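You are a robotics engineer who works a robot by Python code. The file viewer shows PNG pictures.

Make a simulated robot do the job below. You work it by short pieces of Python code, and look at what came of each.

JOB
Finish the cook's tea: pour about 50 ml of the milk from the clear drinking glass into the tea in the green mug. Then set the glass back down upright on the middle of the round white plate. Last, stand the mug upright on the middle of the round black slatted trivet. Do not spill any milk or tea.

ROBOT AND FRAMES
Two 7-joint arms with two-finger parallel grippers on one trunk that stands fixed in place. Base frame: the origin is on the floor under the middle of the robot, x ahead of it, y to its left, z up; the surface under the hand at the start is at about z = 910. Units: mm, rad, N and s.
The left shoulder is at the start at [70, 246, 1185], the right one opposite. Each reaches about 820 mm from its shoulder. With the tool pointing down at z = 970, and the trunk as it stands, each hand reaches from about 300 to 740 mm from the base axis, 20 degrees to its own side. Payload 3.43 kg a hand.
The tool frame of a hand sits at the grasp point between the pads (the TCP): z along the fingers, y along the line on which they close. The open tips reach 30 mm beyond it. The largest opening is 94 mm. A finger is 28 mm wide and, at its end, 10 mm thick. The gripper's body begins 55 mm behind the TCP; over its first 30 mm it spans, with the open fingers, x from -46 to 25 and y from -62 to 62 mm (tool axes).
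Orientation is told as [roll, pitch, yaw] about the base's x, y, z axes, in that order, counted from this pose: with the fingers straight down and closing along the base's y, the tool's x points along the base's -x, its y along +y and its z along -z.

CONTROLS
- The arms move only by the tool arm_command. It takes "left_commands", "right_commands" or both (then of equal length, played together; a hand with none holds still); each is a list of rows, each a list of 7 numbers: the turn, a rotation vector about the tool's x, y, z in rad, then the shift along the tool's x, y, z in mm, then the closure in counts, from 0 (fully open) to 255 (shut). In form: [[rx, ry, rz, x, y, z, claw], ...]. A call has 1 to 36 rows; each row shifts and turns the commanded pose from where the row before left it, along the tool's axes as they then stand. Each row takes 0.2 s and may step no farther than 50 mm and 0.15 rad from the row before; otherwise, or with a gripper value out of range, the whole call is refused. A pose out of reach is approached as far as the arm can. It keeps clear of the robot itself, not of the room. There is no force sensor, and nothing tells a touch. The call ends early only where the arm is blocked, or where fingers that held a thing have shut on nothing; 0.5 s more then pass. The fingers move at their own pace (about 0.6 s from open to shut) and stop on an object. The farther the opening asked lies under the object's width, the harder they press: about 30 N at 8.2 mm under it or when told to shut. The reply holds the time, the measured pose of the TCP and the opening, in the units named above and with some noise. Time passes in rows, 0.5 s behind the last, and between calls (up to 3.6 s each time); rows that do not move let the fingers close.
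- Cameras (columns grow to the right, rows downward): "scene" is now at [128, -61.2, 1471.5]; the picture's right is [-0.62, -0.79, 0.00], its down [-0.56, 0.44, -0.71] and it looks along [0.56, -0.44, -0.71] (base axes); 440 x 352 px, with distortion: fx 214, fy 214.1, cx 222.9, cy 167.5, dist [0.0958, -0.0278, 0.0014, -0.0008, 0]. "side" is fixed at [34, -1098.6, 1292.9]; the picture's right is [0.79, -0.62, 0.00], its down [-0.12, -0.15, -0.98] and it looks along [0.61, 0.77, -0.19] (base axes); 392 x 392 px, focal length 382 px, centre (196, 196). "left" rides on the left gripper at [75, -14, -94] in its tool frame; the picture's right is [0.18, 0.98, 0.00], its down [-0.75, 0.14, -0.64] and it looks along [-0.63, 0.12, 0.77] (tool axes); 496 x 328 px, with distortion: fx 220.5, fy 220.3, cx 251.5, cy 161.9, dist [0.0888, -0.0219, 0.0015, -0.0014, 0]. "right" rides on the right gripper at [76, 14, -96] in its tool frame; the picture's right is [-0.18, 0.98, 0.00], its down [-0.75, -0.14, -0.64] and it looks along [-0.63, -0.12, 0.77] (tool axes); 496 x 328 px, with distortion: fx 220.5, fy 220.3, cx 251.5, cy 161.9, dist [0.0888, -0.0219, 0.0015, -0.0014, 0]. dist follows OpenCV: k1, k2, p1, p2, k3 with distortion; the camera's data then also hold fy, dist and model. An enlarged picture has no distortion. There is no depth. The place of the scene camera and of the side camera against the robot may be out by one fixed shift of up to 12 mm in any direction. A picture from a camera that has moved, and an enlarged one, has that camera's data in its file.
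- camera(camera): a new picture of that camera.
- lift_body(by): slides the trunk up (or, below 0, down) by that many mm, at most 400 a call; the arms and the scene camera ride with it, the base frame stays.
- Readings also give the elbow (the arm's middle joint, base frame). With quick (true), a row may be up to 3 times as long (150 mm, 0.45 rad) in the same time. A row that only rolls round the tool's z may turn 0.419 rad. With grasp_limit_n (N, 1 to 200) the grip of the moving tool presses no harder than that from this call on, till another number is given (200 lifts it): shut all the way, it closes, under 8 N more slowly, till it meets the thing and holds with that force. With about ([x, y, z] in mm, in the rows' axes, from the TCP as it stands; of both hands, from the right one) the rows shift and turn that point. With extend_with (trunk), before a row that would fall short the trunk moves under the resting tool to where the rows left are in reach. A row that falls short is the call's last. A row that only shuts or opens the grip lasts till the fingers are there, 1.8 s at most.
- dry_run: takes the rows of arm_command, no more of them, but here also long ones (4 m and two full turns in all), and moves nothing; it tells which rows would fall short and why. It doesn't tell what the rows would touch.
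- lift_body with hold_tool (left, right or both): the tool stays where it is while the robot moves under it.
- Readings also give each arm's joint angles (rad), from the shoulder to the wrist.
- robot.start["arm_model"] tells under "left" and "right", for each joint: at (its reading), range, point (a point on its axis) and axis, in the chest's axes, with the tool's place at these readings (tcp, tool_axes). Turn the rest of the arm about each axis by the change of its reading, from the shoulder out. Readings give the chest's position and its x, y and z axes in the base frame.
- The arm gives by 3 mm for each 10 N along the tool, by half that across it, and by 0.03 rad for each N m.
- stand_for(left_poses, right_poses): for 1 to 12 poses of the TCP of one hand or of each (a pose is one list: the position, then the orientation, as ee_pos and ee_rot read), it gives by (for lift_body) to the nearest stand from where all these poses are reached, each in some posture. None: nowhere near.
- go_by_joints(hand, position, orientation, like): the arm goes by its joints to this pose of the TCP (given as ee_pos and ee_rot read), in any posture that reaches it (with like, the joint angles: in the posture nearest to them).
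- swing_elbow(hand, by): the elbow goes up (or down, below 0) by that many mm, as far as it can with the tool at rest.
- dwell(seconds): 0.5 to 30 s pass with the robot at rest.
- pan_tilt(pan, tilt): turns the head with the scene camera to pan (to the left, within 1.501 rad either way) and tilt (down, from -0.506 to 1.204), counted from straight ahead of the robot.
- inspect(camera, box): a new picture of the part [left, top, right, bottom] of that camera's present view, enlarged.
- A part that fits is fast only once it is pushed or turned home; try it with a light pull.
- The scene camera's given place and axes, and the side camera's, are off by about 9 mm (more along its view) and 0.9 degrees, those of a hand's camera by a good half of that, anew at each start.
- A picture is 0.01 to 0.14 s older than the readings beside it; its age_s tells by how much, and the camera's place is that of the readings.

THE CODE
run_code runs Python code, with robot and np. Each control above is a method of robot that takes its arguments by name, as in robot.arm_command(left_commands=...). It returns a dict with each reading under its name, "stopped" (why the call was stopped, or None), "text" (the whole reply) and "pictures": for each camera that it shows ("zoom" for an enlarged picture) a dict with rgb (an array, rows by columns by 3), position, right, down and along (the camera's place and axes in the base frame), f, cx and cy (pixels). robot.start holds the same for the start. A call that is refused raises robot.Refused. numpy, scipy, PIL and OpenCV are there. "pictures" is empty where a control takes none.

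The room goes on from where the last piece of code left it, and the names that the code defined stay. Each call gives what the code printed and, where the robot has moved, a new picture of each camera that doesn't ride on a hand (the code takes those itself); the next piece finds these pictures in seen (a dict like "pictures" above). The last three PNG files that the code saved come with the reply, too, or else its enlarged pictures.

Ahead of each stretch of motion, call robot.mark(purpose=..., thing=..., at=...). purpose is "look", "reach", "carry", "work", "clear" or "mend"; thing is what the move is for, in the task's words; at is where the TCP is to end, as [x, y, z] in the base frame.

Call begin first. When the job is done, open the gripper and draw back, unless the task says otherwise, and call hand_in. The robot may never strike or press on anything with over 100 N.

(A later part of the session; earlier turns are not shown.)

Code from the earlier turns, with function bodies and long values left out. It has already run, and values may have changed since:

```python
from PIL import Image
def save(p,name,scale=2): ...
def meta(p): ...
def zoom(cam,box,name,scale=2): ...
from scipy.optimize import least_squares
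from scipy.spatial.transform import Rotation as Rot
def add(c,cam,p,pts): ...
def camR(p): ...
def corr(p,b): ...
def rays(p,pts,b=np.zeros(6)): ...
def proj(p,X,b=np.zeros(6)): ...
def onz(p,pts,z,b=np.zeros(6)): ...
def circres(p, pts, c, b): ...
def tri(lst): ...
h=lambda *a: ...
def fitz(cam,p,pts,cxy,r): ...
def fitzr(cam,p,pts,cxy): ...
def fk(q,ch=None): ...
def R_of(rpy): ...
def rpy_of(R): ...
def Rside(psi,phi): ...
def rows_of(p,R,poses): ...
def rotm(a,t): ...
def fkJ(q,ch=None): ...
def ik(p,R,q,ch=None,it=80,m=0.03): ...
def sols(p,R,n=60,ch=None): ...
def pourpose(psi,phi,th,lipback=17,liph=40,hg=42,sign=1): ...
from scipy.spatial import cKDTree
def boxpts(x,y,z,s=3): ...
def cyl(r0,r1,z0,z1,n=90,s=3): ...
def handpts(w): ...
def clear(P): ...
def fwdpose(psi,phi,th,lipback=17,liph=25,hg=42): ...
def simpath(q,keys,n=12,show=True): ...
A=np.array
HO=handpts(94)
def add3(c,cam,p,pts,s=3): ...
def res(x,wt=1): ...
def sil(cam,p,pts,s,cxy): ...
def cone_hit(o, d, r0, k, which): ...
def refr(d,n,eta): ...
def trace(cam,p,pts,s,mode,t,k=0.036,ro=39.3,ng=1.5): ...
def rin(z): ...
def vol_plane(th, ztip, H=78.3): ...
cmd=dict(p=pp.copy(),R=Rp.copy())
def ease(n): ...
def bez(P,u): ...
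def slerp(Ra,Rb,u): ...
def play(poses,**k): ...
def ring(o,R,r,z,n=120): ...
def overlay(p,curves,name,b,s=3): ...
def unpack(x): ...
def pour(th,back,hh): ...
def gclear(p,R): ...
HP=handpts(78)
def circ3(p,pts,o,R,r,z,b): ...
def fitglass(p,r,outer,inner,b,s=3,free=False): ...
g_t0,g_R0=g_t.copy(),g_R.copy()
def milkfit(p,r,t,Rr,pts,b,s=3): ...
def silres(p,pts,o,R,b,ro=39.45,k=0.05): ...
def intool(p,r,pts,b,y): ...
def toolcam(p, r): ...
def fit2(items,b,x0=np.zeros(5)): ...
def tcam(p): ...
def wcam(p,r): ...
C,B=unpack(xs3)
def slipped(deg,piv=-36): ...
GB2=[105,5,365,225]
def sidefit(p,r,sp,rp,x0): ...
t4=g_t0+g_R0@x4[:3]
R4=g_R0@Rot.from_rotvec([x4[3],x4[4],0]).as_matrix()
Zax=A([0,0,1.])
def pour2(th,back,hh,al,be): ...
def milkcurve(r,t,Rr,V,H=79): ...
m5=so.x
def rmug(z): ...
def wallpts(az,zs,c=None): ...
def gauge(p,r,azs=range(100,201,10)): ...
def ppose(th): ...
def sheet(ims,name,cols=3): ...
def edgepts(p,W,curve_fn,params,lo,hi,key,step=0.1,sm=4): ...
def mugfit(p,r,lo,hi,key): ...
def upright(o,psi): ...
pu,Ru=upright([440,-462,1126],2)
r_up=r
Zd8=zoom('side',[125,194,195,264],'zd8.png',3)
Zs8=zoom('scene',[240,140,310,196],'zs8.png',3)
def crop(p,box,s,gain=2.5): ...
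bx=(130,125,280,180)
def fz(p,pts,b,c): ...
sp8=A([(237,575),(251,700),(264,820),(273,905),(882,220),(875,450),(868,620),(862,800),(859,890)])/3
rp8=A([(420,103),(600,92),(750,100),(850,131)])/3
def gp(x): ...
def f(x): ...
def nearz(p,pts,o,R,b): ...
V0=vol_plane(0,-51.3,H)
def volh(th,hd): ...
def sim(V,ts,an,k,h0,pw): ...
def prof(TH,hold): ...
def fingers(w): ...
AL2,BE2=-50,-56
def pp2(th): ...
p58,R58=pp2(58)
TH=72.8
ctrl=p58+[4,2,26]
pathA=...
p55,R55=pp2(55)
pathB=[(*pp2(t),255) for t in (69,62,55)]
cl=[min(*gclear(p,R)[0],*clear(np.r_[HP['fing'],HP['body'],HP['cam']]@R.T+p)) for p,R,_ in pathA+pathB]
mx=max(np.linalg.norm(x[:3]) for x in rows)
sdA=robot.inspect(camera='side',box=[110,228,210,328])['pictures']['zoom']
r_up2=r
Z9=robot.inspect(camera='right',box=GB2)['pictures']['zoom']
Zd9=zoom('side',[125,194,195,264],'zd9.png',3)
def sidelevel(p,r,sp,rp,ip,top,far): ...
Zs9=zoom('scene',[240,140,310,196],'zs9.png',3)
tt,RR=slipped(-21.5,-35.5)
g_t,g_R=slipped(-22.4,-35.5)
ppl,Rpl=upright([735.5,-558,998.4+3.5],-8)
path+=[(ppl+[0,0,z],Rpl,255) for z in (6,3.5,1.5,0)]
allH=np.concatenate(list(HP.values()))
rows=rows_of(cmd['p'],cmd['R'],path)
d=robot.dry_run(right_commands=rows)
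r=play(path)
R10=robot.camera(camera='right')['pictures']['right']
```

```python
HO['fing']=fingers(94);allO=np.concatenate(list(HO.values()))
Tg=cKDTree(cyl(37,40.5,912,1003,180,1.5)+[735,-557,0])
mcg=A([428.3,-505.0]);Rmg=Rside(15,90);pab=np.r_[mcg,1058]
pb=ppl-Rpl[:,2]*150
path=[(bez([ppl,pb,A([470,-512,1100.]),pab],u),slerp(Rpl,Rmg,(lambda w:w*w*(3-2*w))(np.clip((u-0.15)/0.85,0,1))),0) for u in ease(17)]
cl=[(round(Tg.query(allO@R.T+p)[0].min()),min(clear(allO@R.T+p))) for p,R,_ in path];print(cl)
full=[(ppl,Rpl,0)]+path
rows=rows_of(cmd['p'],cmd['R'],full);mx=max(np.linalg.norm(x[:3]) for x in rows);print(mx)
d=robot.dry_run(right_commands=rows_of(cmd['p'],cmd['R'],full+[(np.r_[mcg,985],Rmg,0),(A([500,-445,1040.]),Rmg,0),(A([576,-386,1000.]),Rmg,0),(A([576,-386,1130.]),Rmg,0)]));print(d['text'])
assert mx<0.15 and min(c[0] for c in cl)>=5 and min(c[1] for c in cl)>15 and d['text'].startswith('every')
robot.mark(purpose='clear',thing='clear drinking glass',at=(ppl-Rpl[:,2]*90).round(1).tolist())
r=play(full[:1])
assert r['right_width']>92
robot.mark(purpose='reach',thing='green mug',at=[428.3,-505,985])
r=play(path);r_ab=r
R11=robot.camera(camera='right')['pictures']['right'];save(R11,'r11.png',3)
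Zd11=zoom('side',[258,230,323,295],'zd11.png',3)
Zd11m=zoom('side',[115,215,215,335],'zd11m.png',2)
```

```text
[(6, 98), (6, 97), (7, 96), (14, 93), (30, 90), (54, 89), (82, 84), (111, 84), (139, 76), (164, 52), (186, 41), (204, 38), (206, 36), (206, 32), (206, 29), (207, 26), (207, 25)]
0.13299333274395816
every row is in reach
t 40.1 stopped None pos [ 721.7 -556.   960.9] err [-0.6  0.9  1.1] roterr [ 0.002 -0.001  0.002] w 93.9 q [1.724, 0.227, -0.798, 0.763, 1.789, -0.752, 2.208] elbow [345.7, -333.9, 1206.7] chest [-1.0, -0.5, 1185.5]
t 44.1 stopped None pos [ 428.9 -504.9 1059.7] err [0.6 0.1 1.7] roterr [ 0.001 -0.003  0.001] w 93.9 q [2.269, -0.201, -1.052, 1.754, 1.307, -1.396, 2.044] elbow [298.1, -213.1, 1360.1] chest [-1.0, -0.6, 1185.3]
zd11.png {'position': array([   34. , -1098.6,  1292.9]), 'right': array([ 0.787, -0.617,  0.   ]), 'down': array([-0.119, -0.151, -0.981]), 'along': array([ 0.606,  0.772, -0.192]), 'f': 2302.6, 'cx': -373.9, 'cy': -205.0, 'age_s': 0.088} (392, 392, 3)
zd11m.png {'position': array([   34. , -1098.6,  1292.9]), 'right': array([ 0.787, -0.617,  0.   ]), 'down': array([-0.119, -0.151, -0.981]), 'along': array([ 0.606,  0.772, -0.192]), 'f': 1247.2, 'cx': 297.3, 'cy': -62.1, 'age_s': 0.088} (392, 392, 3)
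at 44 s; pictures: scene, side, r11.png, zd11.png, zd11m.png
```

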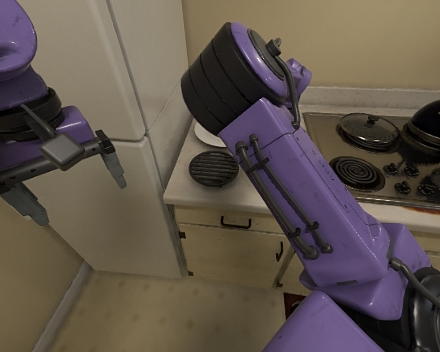

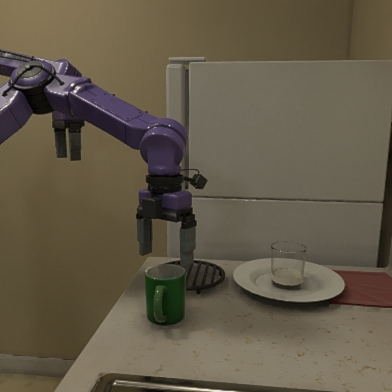

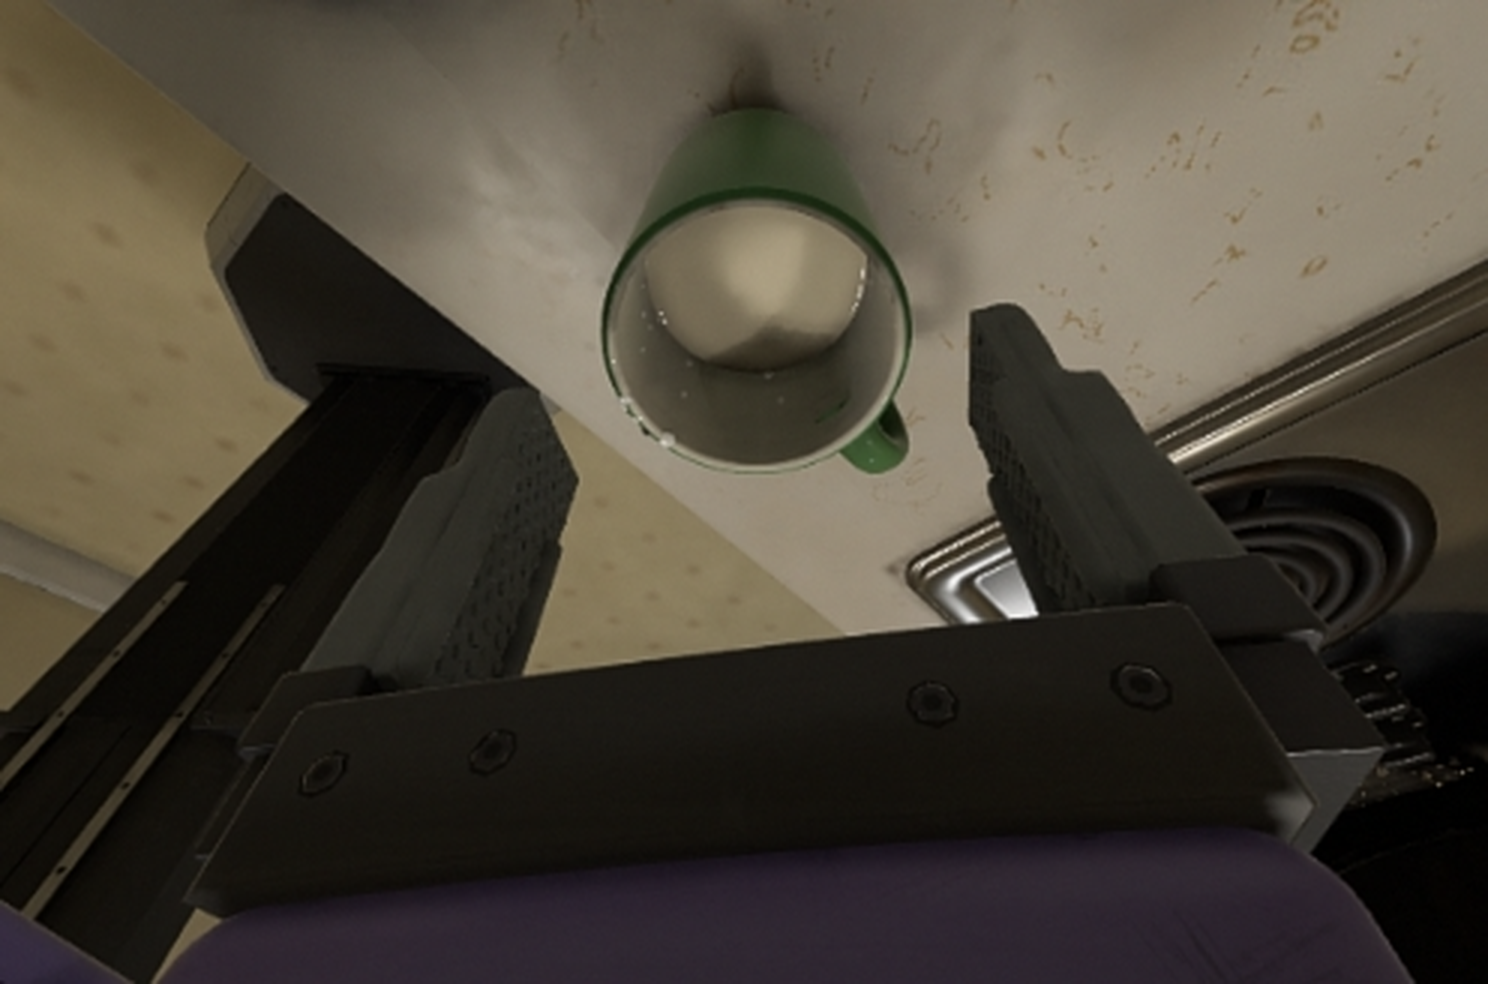

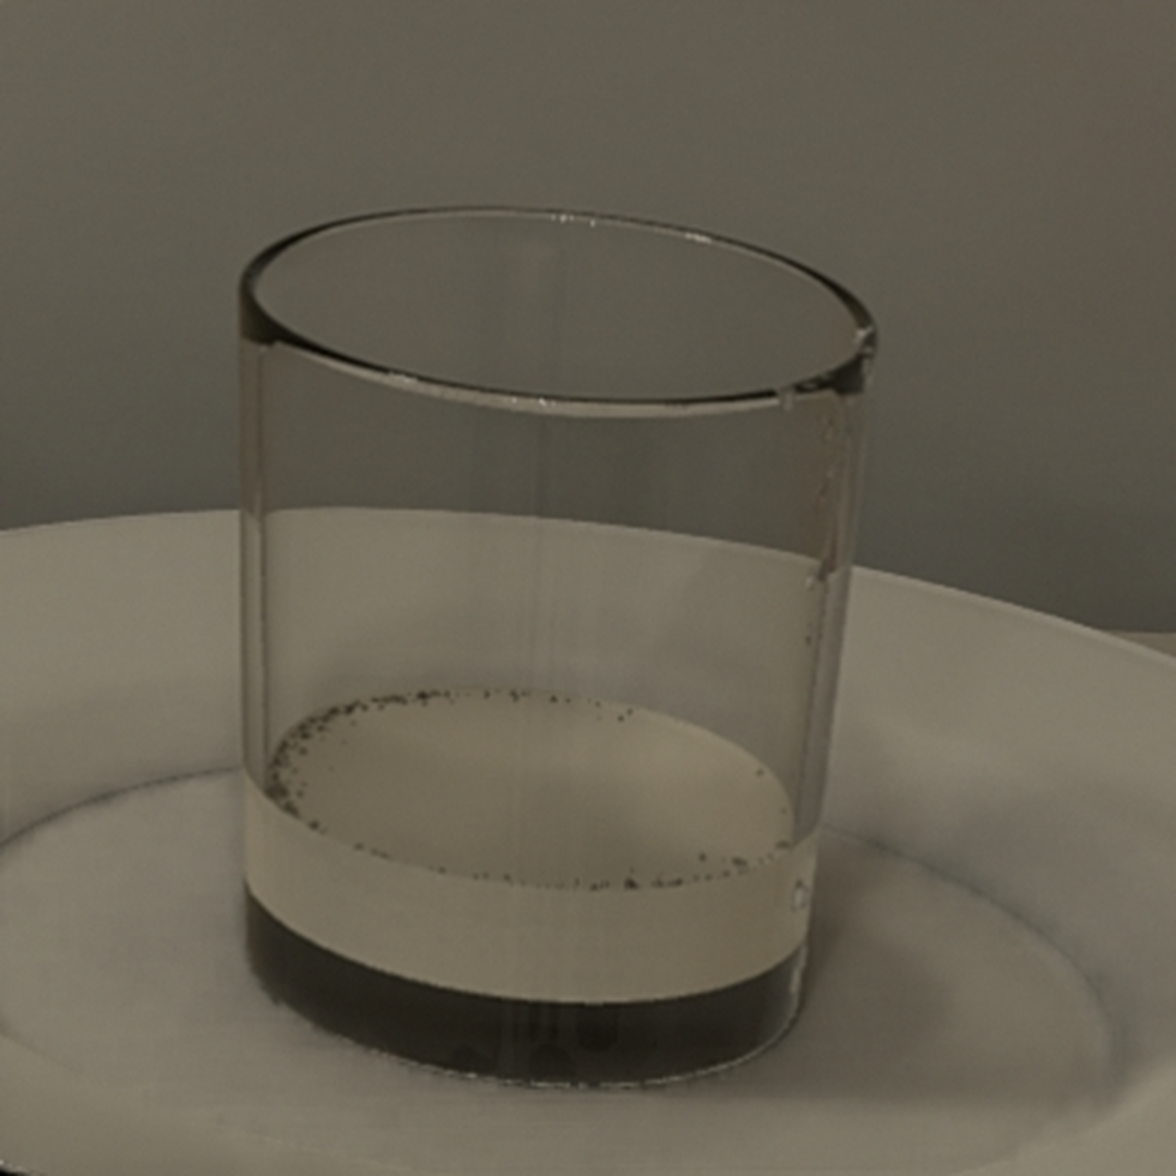

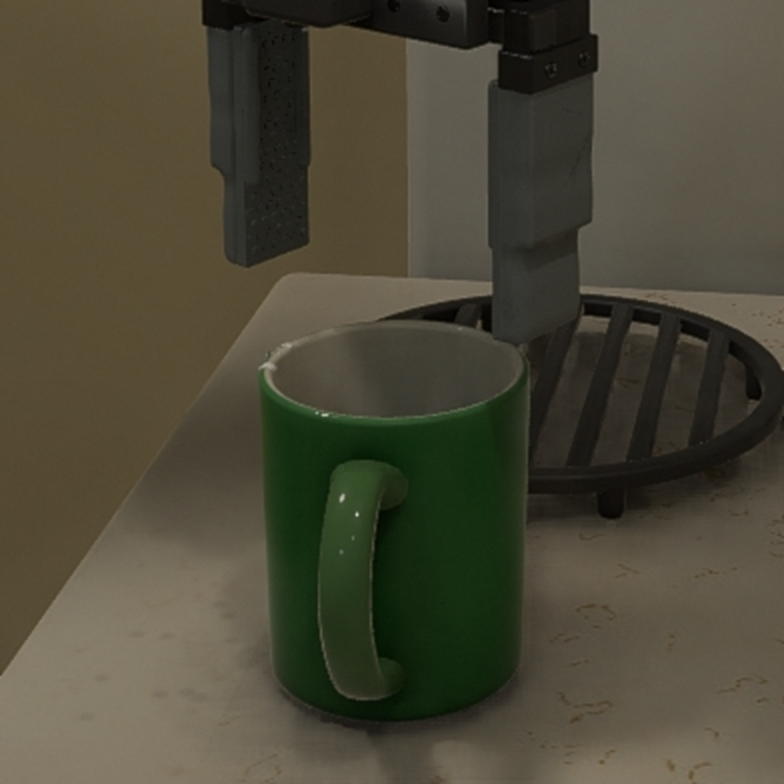

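```python
W=wcam(R11,r_ab)
rp=A([(607,340),(625,272),(680,218),(750,198),(820,210),(880,260),(907,335),(890,398),(840,450),(760,471),(700,461)])/3
so=least_squares(lambda c:circres(W,rp,np.r_[c,38.1],B['hand']),m5);m11=so.x;print('mug',m11,so.fun.round(1))
sp=A([(240,340),(241,550),(244,770),(246,940),(870,390),(845,620),(820,840),(805,970)])/3;rp=A([(300,234),(470,206),(650,222),(800,270)])/3
so=least_squares(lambda o:np.r_[silres(Zd11,sp,o,np.eye(3),B['side']),circ3(Zd11,rp,o,np.eye(3),38.1,-0.7,B['side'])-1.2,(o[2]-1003)*0.3],[735,-558,1002]);o=so.x;print('glass',o,so.fun.round(1),C['p_rim'])
print('top',nearz(Zd11,A([(330,836),(450,873),(570,890),(680,886)])/3,o,np.eye(3),B['side']),'floor',nearz(Zd11,A([(340,955),(470,992),(590,1003),(700,993)])/3,o,np.eye(3),B['side']))
print([(z,round(V0-vol_plane(0,z,80),1)) for z in (-64,-64.5,-65)])
Zd12=zoom('side',[180,250,240,310],'zd12.png',3)
tc=C['t_rim']
overlay(Zd12,[(ring(np.r_[tc[:2],tc[2]],np.eye(3),89.5,0),'red'),(ring(np.r_[tc[:2],tc[2]+1],np.eye(3),81,0),'cyan'),(ring(np.r_[tc[:2],908.2],np.eye(3),85,0),'yellow')],'zd12.png',B['side'])
```

```text
mug [ 426.459 -505.553 1002.871] [ 0.  -0.2  0.   0.2  0.2 -0.4 -0.  -0.   0.3 -0.1 -0.1]
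glass [ 734.158 -559.278 1004.036] [ 0.1  0.2  0.  -0.1 -0.2  0.1  0.2  0.3 -0.   0.4  0.2 -0.5  0.3] [ 736.719 -557.727  929.238  126.397]
top [-64.1 -64.  -64.3 -64.3] floor [-79.6 -79.5 -79.5 -79.5]
[(-64, np.float64(45.6)), (-64.5, np.float64(47.4)), (-65, np.float64(49.2))]
zd12.png {'position': array([   34. , -1098.6,  1292.9]), 'right': array([ 0.787, -0.617,  0.   ]), 'down': array([-0.119, -0.151, -0.981]), 'along': array([ 0.606,  0.772, -0.192]), 'f': 2494.4, 'cx': 104.5, 'cy': -352.8, 'age_s': 0.088} (392, 392, 3)
at 44 s; pictures: zd12.png
```

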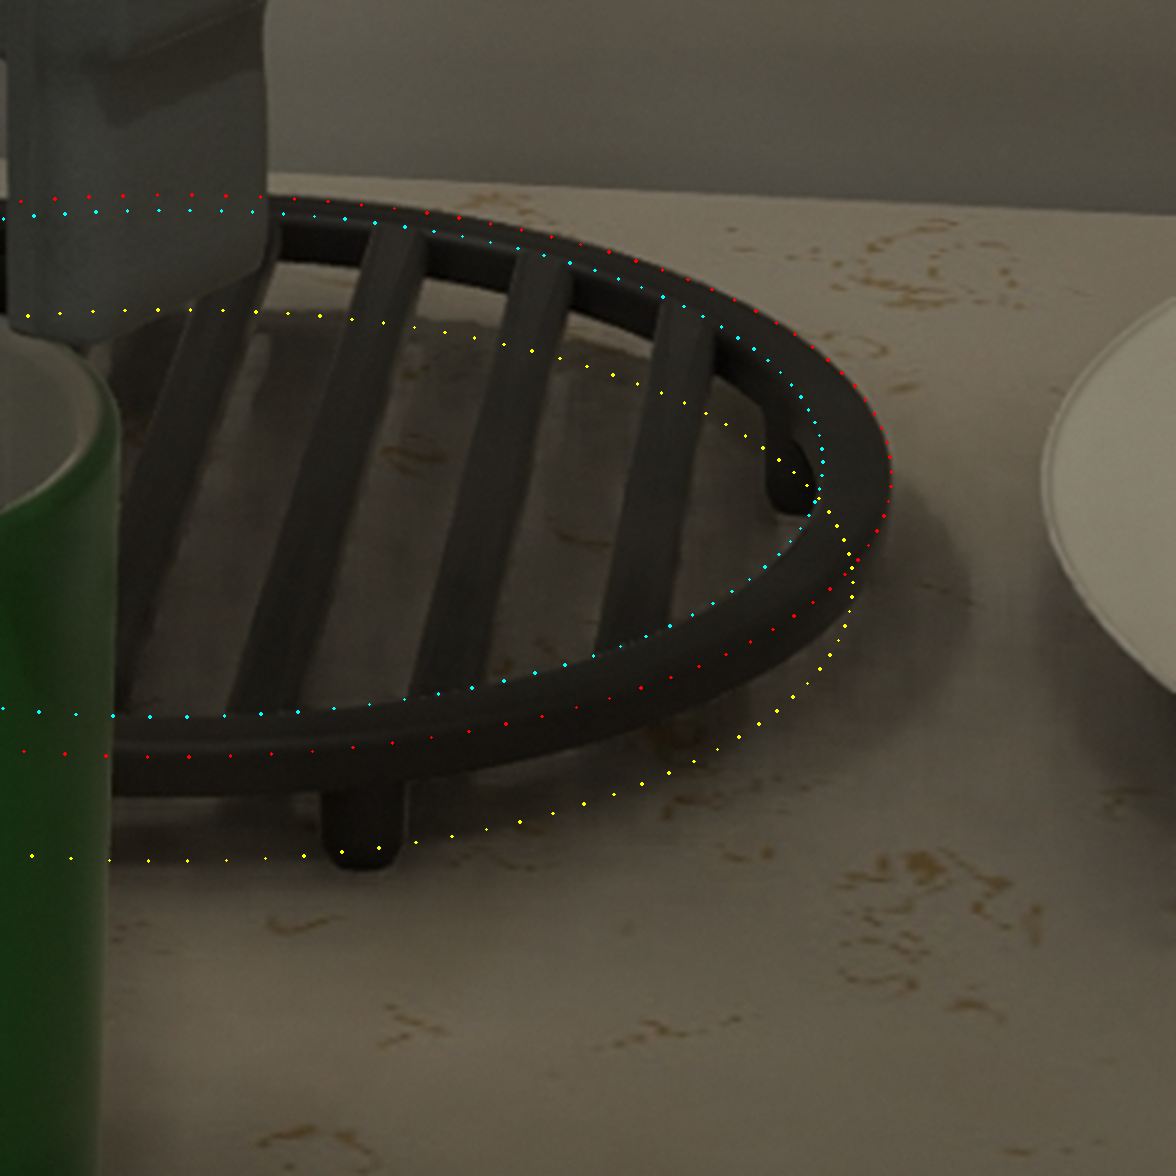

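```python
pmg=A([426.8,-505.5,983.5])
robot.mark(purpose='reach',thing='green mug',at=pmg.tolist())
path=[(bez([cmd['p'],np.r_[pmg[:2],1025],pmg],u),Rmg,0) for u in ease(7)]
r=play(path+[(pmg,Rmg,0),(pmg,Rmg,20),(pmg,Rmg,255)]);r_mg=r
R12=robot.camera(camera='right')['pictures']['right'];save(R12,'r12.png',2)
Zd13=zoom('side',[115,215,215,335],'zd13.png',2)
```

```text
t 46.7 stopped None pos [ 426.2 -504.3  985.4] err [-0.6  1.2  1.9] roterr [ 0.003 -0.001  0.001] w 80.6 q [2.15, -0.154, -0.974, 1.778, 1.368, -1.229, 1.922] elbow [324.0, -227.5, 1330.6] chest [0.5, -1.0, 1186.2]
zd13.png {'position': array([   34. , -1098.6,  1292.9]), 'right': array([ 0.787, -0.617,  0.   ]), 'down': array([-0.119, -0.151, -0.981]), 'along': array([ 0.606,  0.772, -0.192]), 'f': 1247.2, 'cx': 297.3, 'cy': -62.1, 'age_s': 0.08} (392, 392, 3)
at 47 s; pictures: scene, side, r12.png, zd13.png
```

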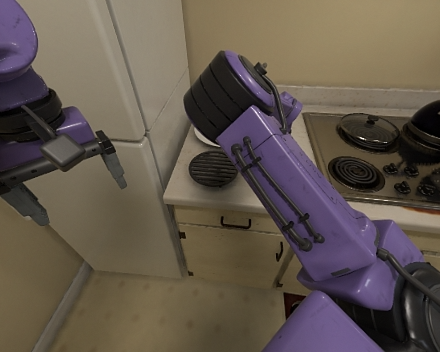

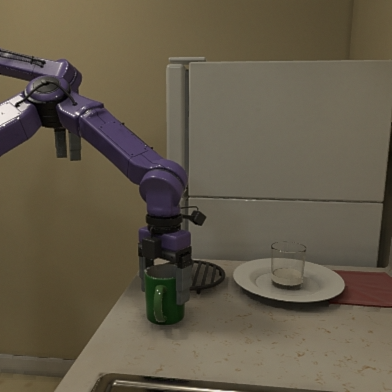

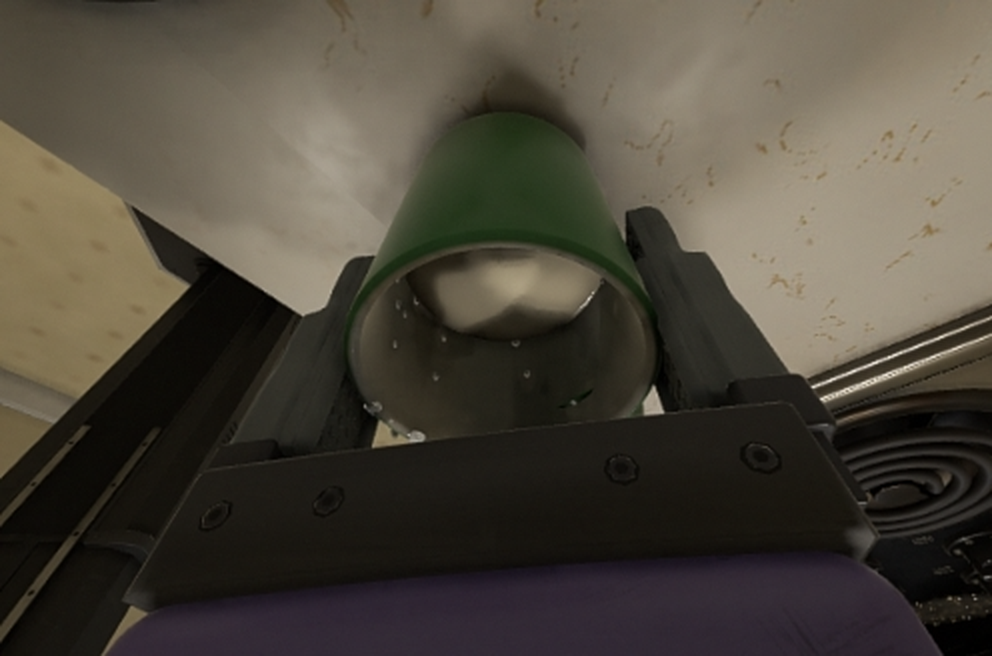

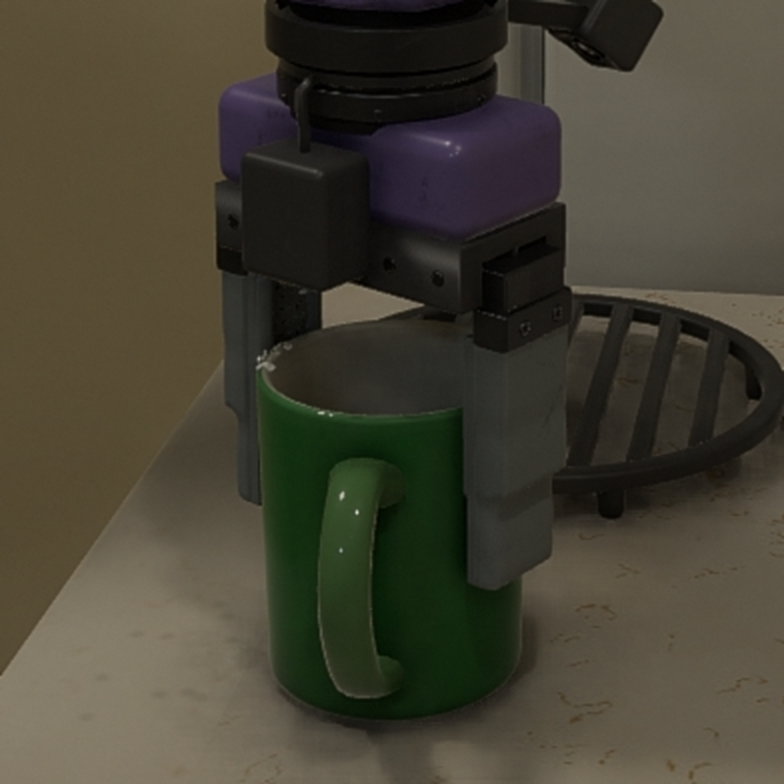

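```python
ptv=A([575.3,-386.3,983.5+16.5]);Rtv=Rside(20,90)
path=[(bez([pmg,pmg+[0,0,70],ptv+[0,0,55],ptv+[0,0,8]],u),slerp(Rmg,Rtv,u),255) for u in ease(15)]+[(ptv+[0,0,z],Rtv,255) for z in (5.5,3,1.2,0)]
for p,_,_ in path: print(round(np.linalg.norm(p[:2]-ptv[:2])),round(p[2]-pmg[2]),end=' | ')
d=robot.dry_run(right_commands=rows_of(cmd['p'],cmd['R'],path));print(d['text']);assert d['text'].startswith('every')
robot.mark(purpose='carry',thing='green mug',at=ptv.tolist())
r=play(path);r_tv=r
R13=robot.camera(camera='right')['pictures']['right'];save(R13,'r13.png',2)
Zd14=zoom('side',[150,215,235,300],'zd14.png',3)
L14=robot.camera(camera='left')['pictures']['left'];save(L14,'l14.png',2)
```

```text
190 3 | 189 10 | 185 20 | 175 31 | 159 41 | 136 49 | 109 55 | 81 57 | 54 55 | 32 51 | 16 45 | 6 38 | 1 31 | 0 26 | 0 24 | 0 22 | 0 20 | 0 18 | 0 16 | every row is in reach
t 50.6 stopped None pos [ 574.2 -385.5 1004.5] err [-1.1  0.8  4.5] roterr [-0.001 -0.001 -0.002] w 80.6 q [2.143, -0.216, -0.707, 1.361, 1.154, -1.311, 2.464] elbow [320.7, -203.7, 1322.4] chest [-0.5, -0.0, 1185.7]
zd14.png {'position': array([   34. , -1098.6,  1292.9]), 'right': array([ 0.787, -0.617,  0.   ]), 'down': array([-0.119, -0.151, -0.981]), 'along': array([ 0.606,  0.772, -0.192]), 'f': 1760.8, 'cx': 212.1, 'cy': -87.6, 'age_s': 0.098} (392, 392, 3)
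at 52 s; pictures: scene, side, r13.png, zd14.png, l14.png
```

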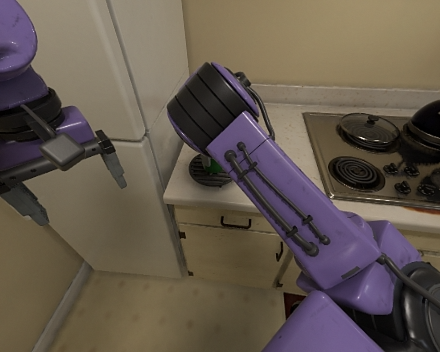

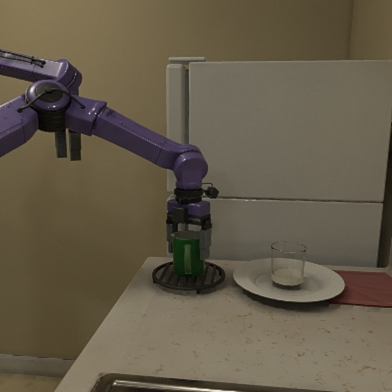

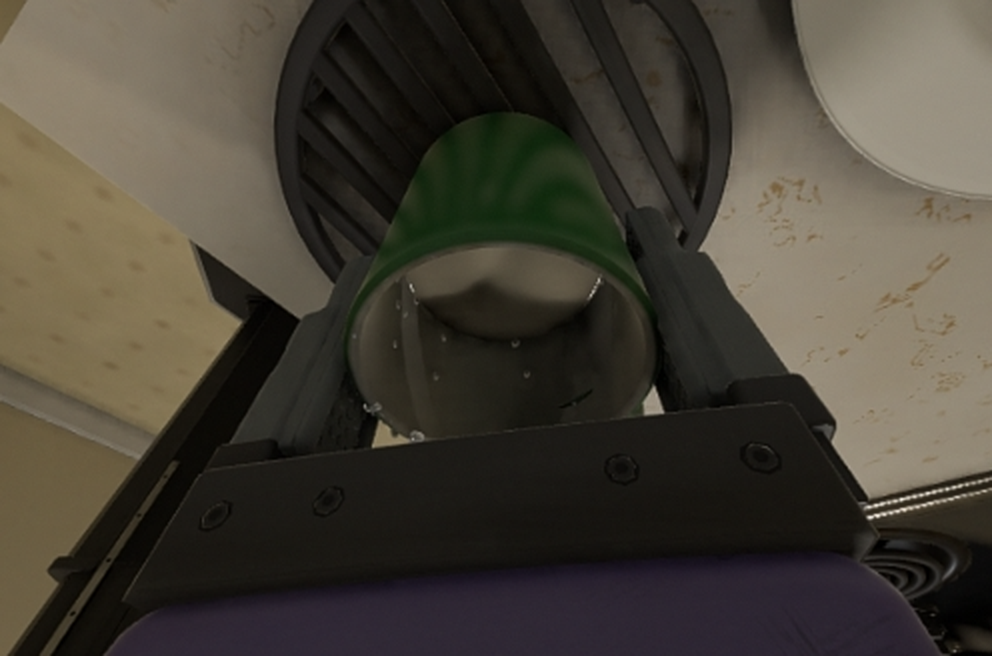

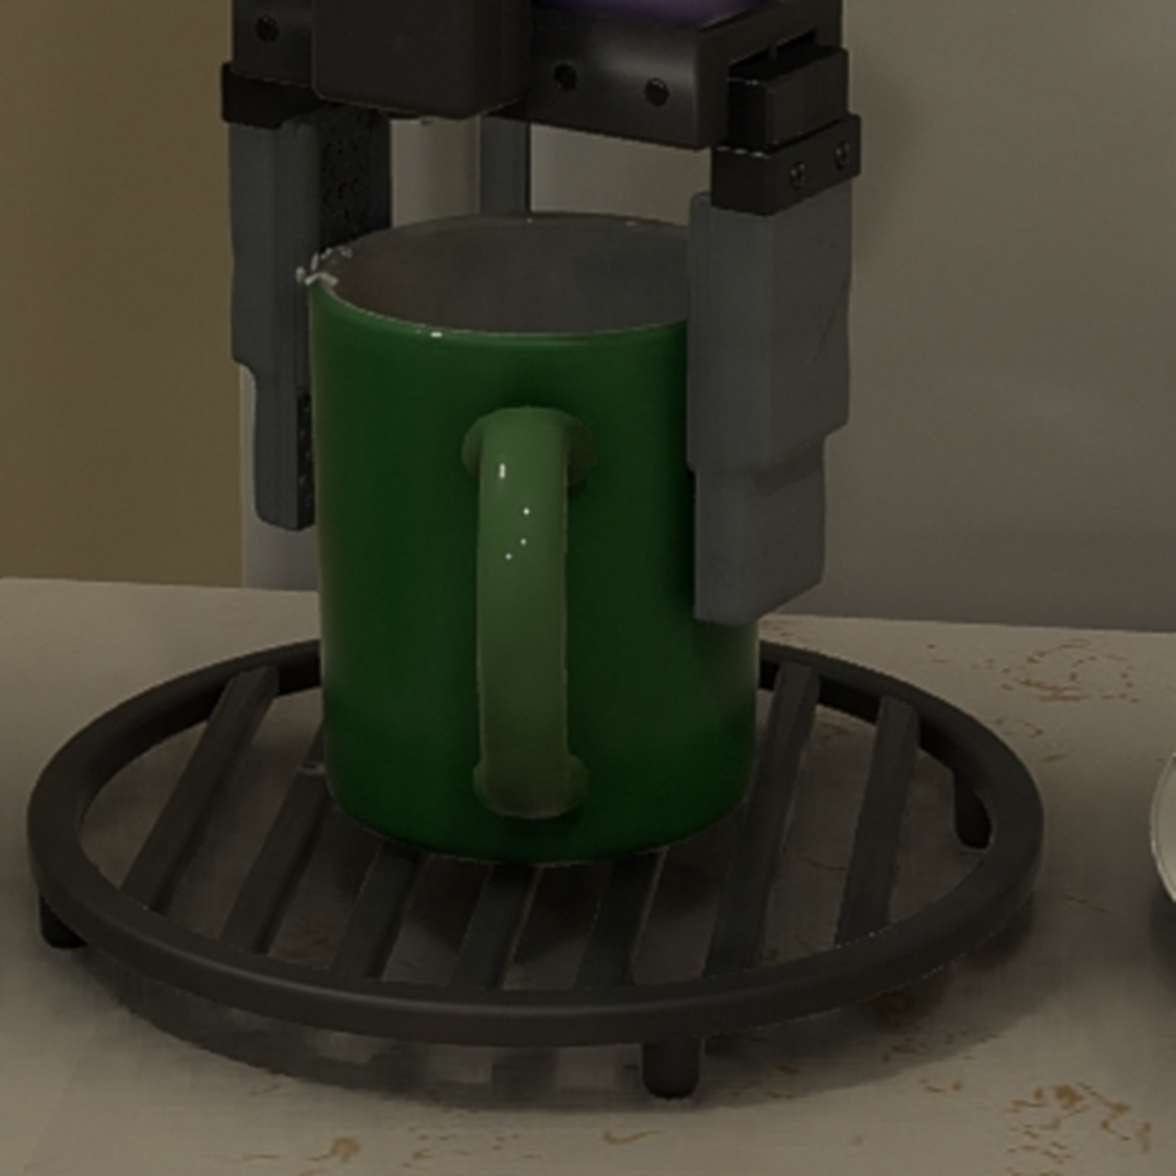

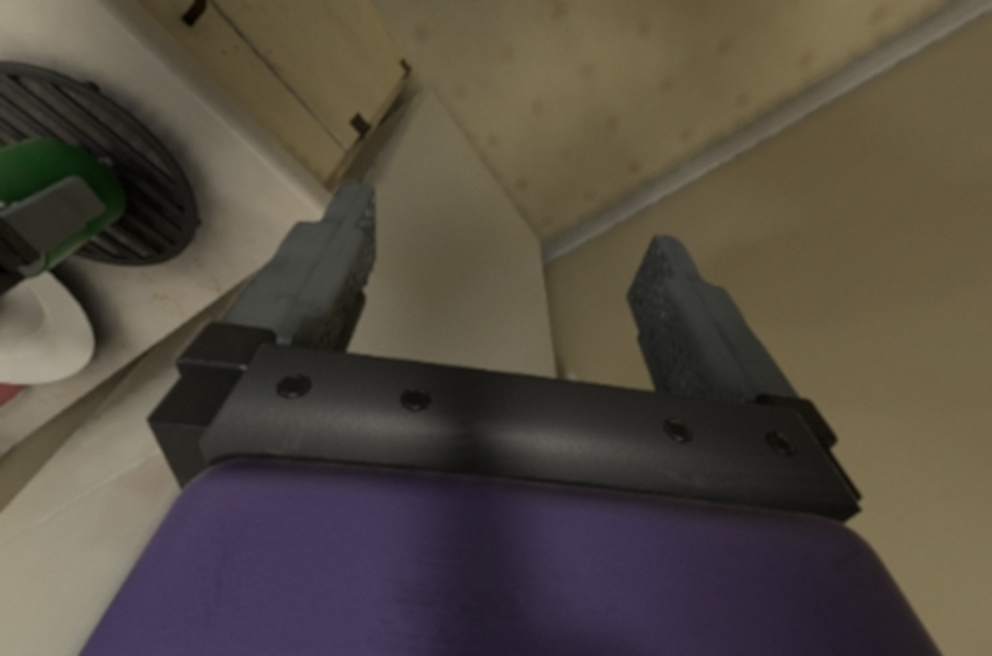

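```python
pend=A([500,-420,1165.])
path=[(ptv,Rtv,0)]+[(bez([ptv,ptv+[0,0,110],ptv+[0,0,160],pend],u),Rtv,0) for u in ease(9)]
for p,_,_ in path: print((p-ptv).round(0),end=' ')
d=robot.dry_run(right_commands=rows_of(cmd['p'],cmd['R'],path));print(d['text']);assert d['text'].startswith('every')
robot.mark(purpose='clear',thing='green mug',at=pend.tolist())
r=play(path)
Zd15=zoom('side',[100,200,392,392],'zd15.png',3)
Zd16=zoom('side',[145,215,235,305],'zd16.png',2)
R15=robot.camera(camera='right')['pictures']['right'];save(R15,'r15.png',3)
```

```text
[0. 0. 0.] [-0. -0. 11.] [-0. -0. 39.] [-1. -1. 74.] [ -5.  -2. 107.] [-15.  -7. 134.] [-31. -14. 152.] [-50. -22. 161.] [-68. -30. 164.] [-75. -34. 165.] every row is in reach
t 55.2 stopped None pos [ 500.3 -419.5 1166.4] err [0.3 0.5 1.4] roterr [-0.001 -0.001 -0.001] w 94.4 q [2.527, -0.243, -0.803, 1.524, 1.079, -1.606, 2.491] elbow [250.8, -196.2, 1410.8] chest [0.5, -1.0, 1184.4]
zd15.png {'position': array([   34. , -1098.6,  1292.9]), 'right': array([ 0.787, -0.617,  0.   ]), 'down': array([-0.119, -0.151, -0.981]), 'along': array([ 0.606,  0.772, -0.192]), 'f': 512.6, 'cx': 128.9, 'cy': 128.9, 'age_s': 0.09} (392, 392, 3)
zd16.png {'position': array([   34. , -1098.6,  1292.9]), 'right': array([ 0.787, -0.617,  0.   ]), 'down': array([-0.119, -0.151, -0.981]), 'along': array([ 0.606,  0.772, -0.192]), 'f': 1663.0, 'cx': 222.1, 'cy': -82.8, 'age_s': 0.09} (392, 392, 3)
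at 55 s; pictures: scene, side, zd15.png, zd16.png, r15.png
```

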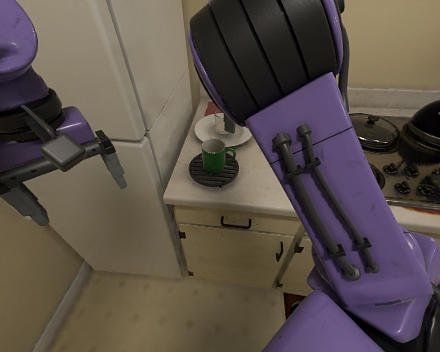

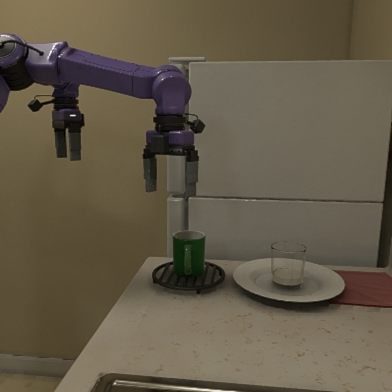

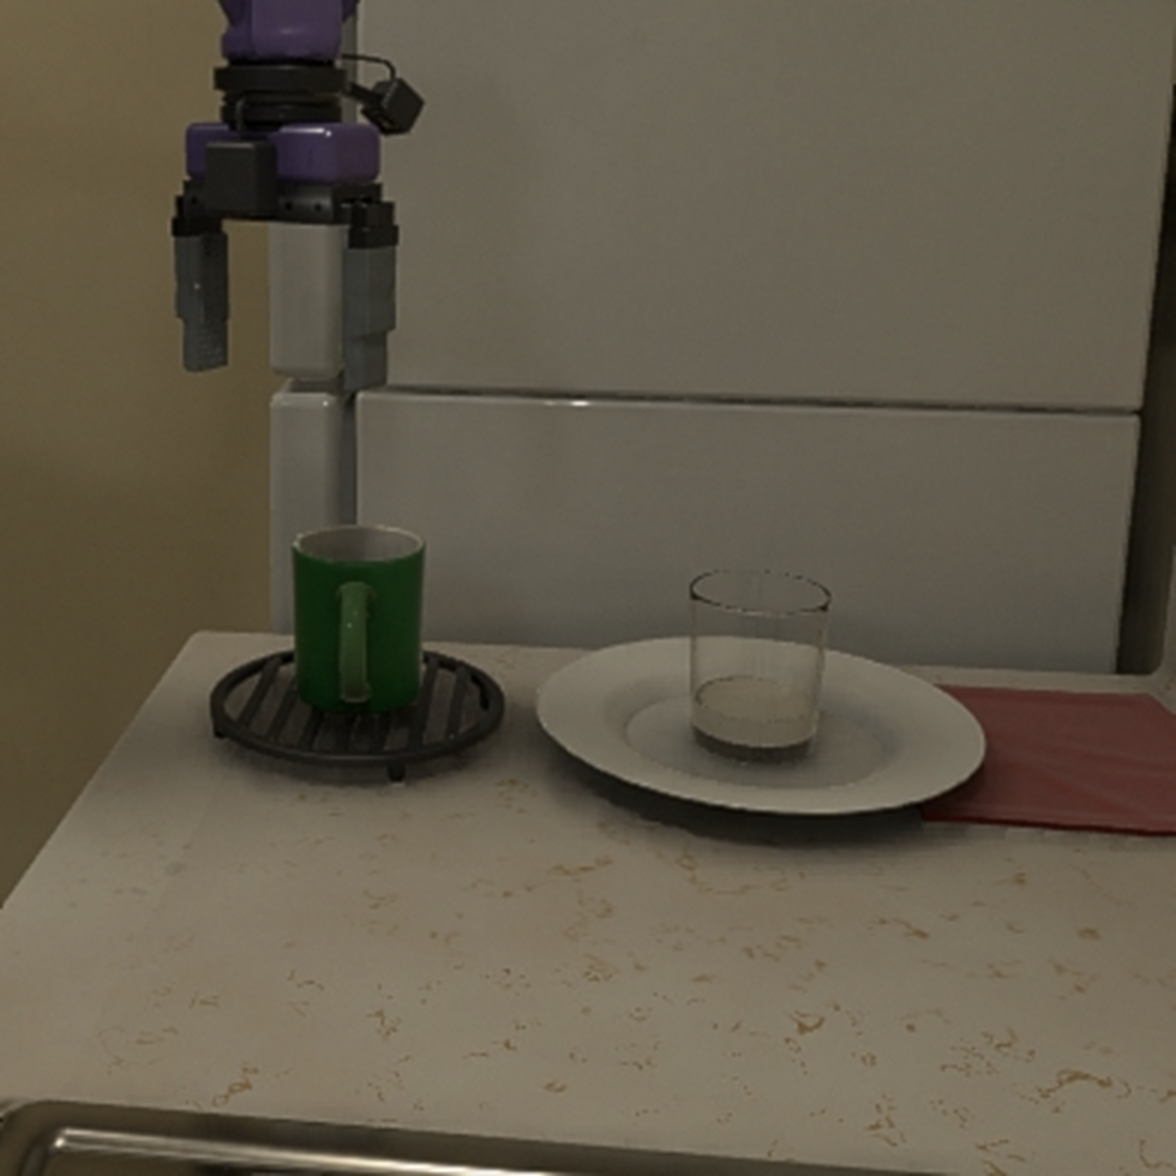

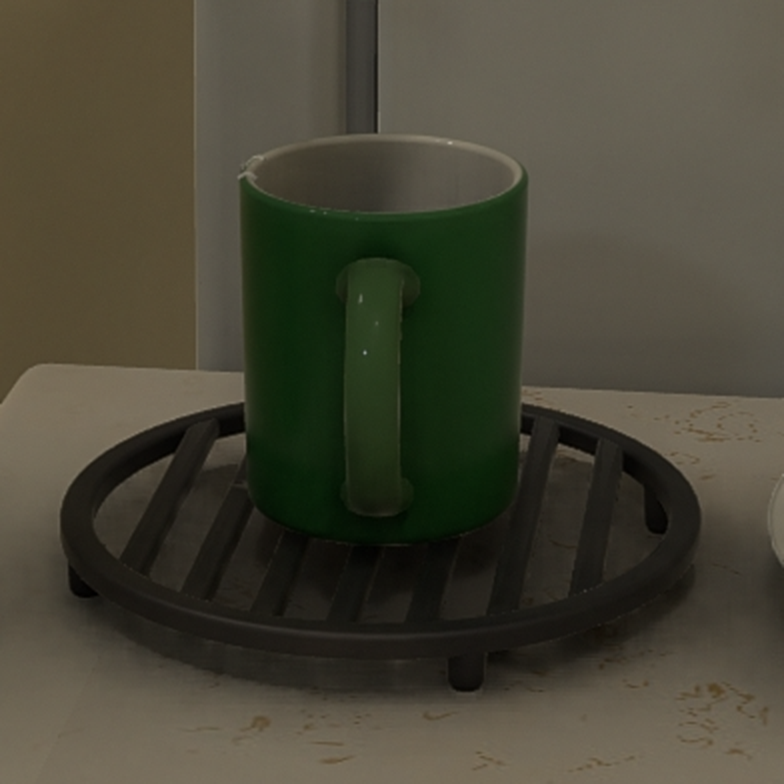

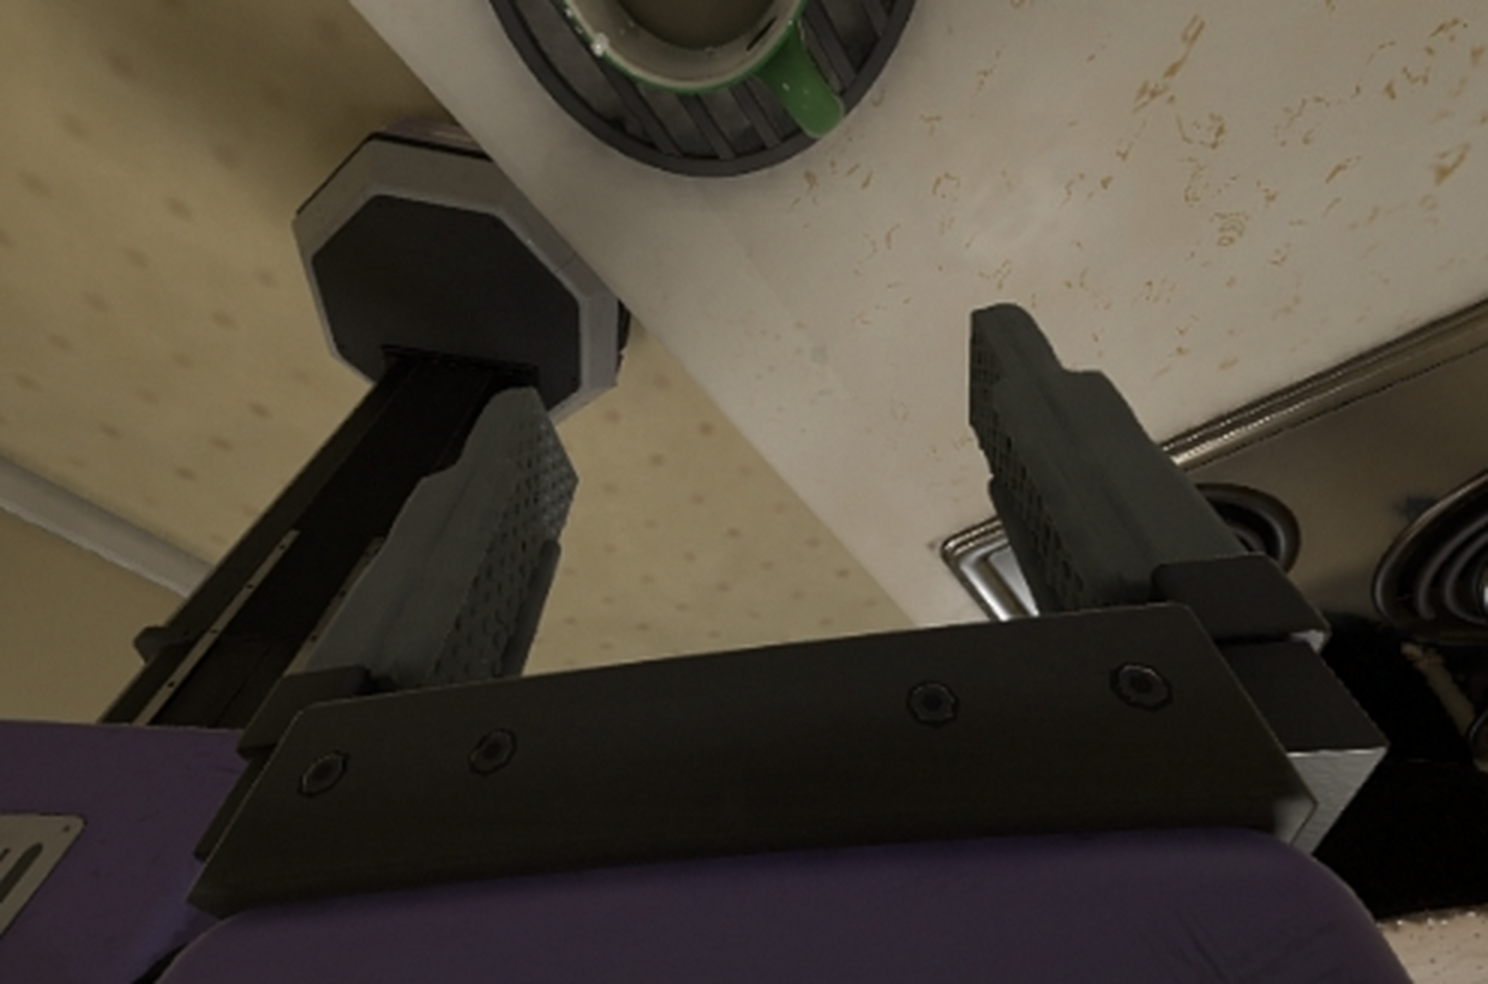

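```python
Z16=zoom('right',[215,70,335,150],'z16.png',3)
Zs16=zoom('scene',[175,105,270,200],'zs16.png',3)
```

```text
z16.png {'position': array([ 576.2, -408.6, 1265.1]), 'right': array([ 0.162, -0.987,  0.001]), 'down': array([-0.758, -0.124,  0.641]), 'along': array([-0.632, -0.104, -0.768]), 'f': 905.2, 'cx': 153.1, 'cy': 372.8, 'age_s': 0.083} (324, 496, 3)
zs16.png {'position': array([ 128.1,  -61.3, 1471.8]), 'right': array([-0.617, -0.787,  0.   ]), 'down': array([-0.556,  0.436, -0.708]), 'along': array([ 0.557, -0.437, -0.706]), 'f': 794.6, 'cx': 221.4, 'cy': 230.3, 'age_s': 0.076} (351, 440, 3)
at 55 s; pictures: z16.png, zs16.png
```

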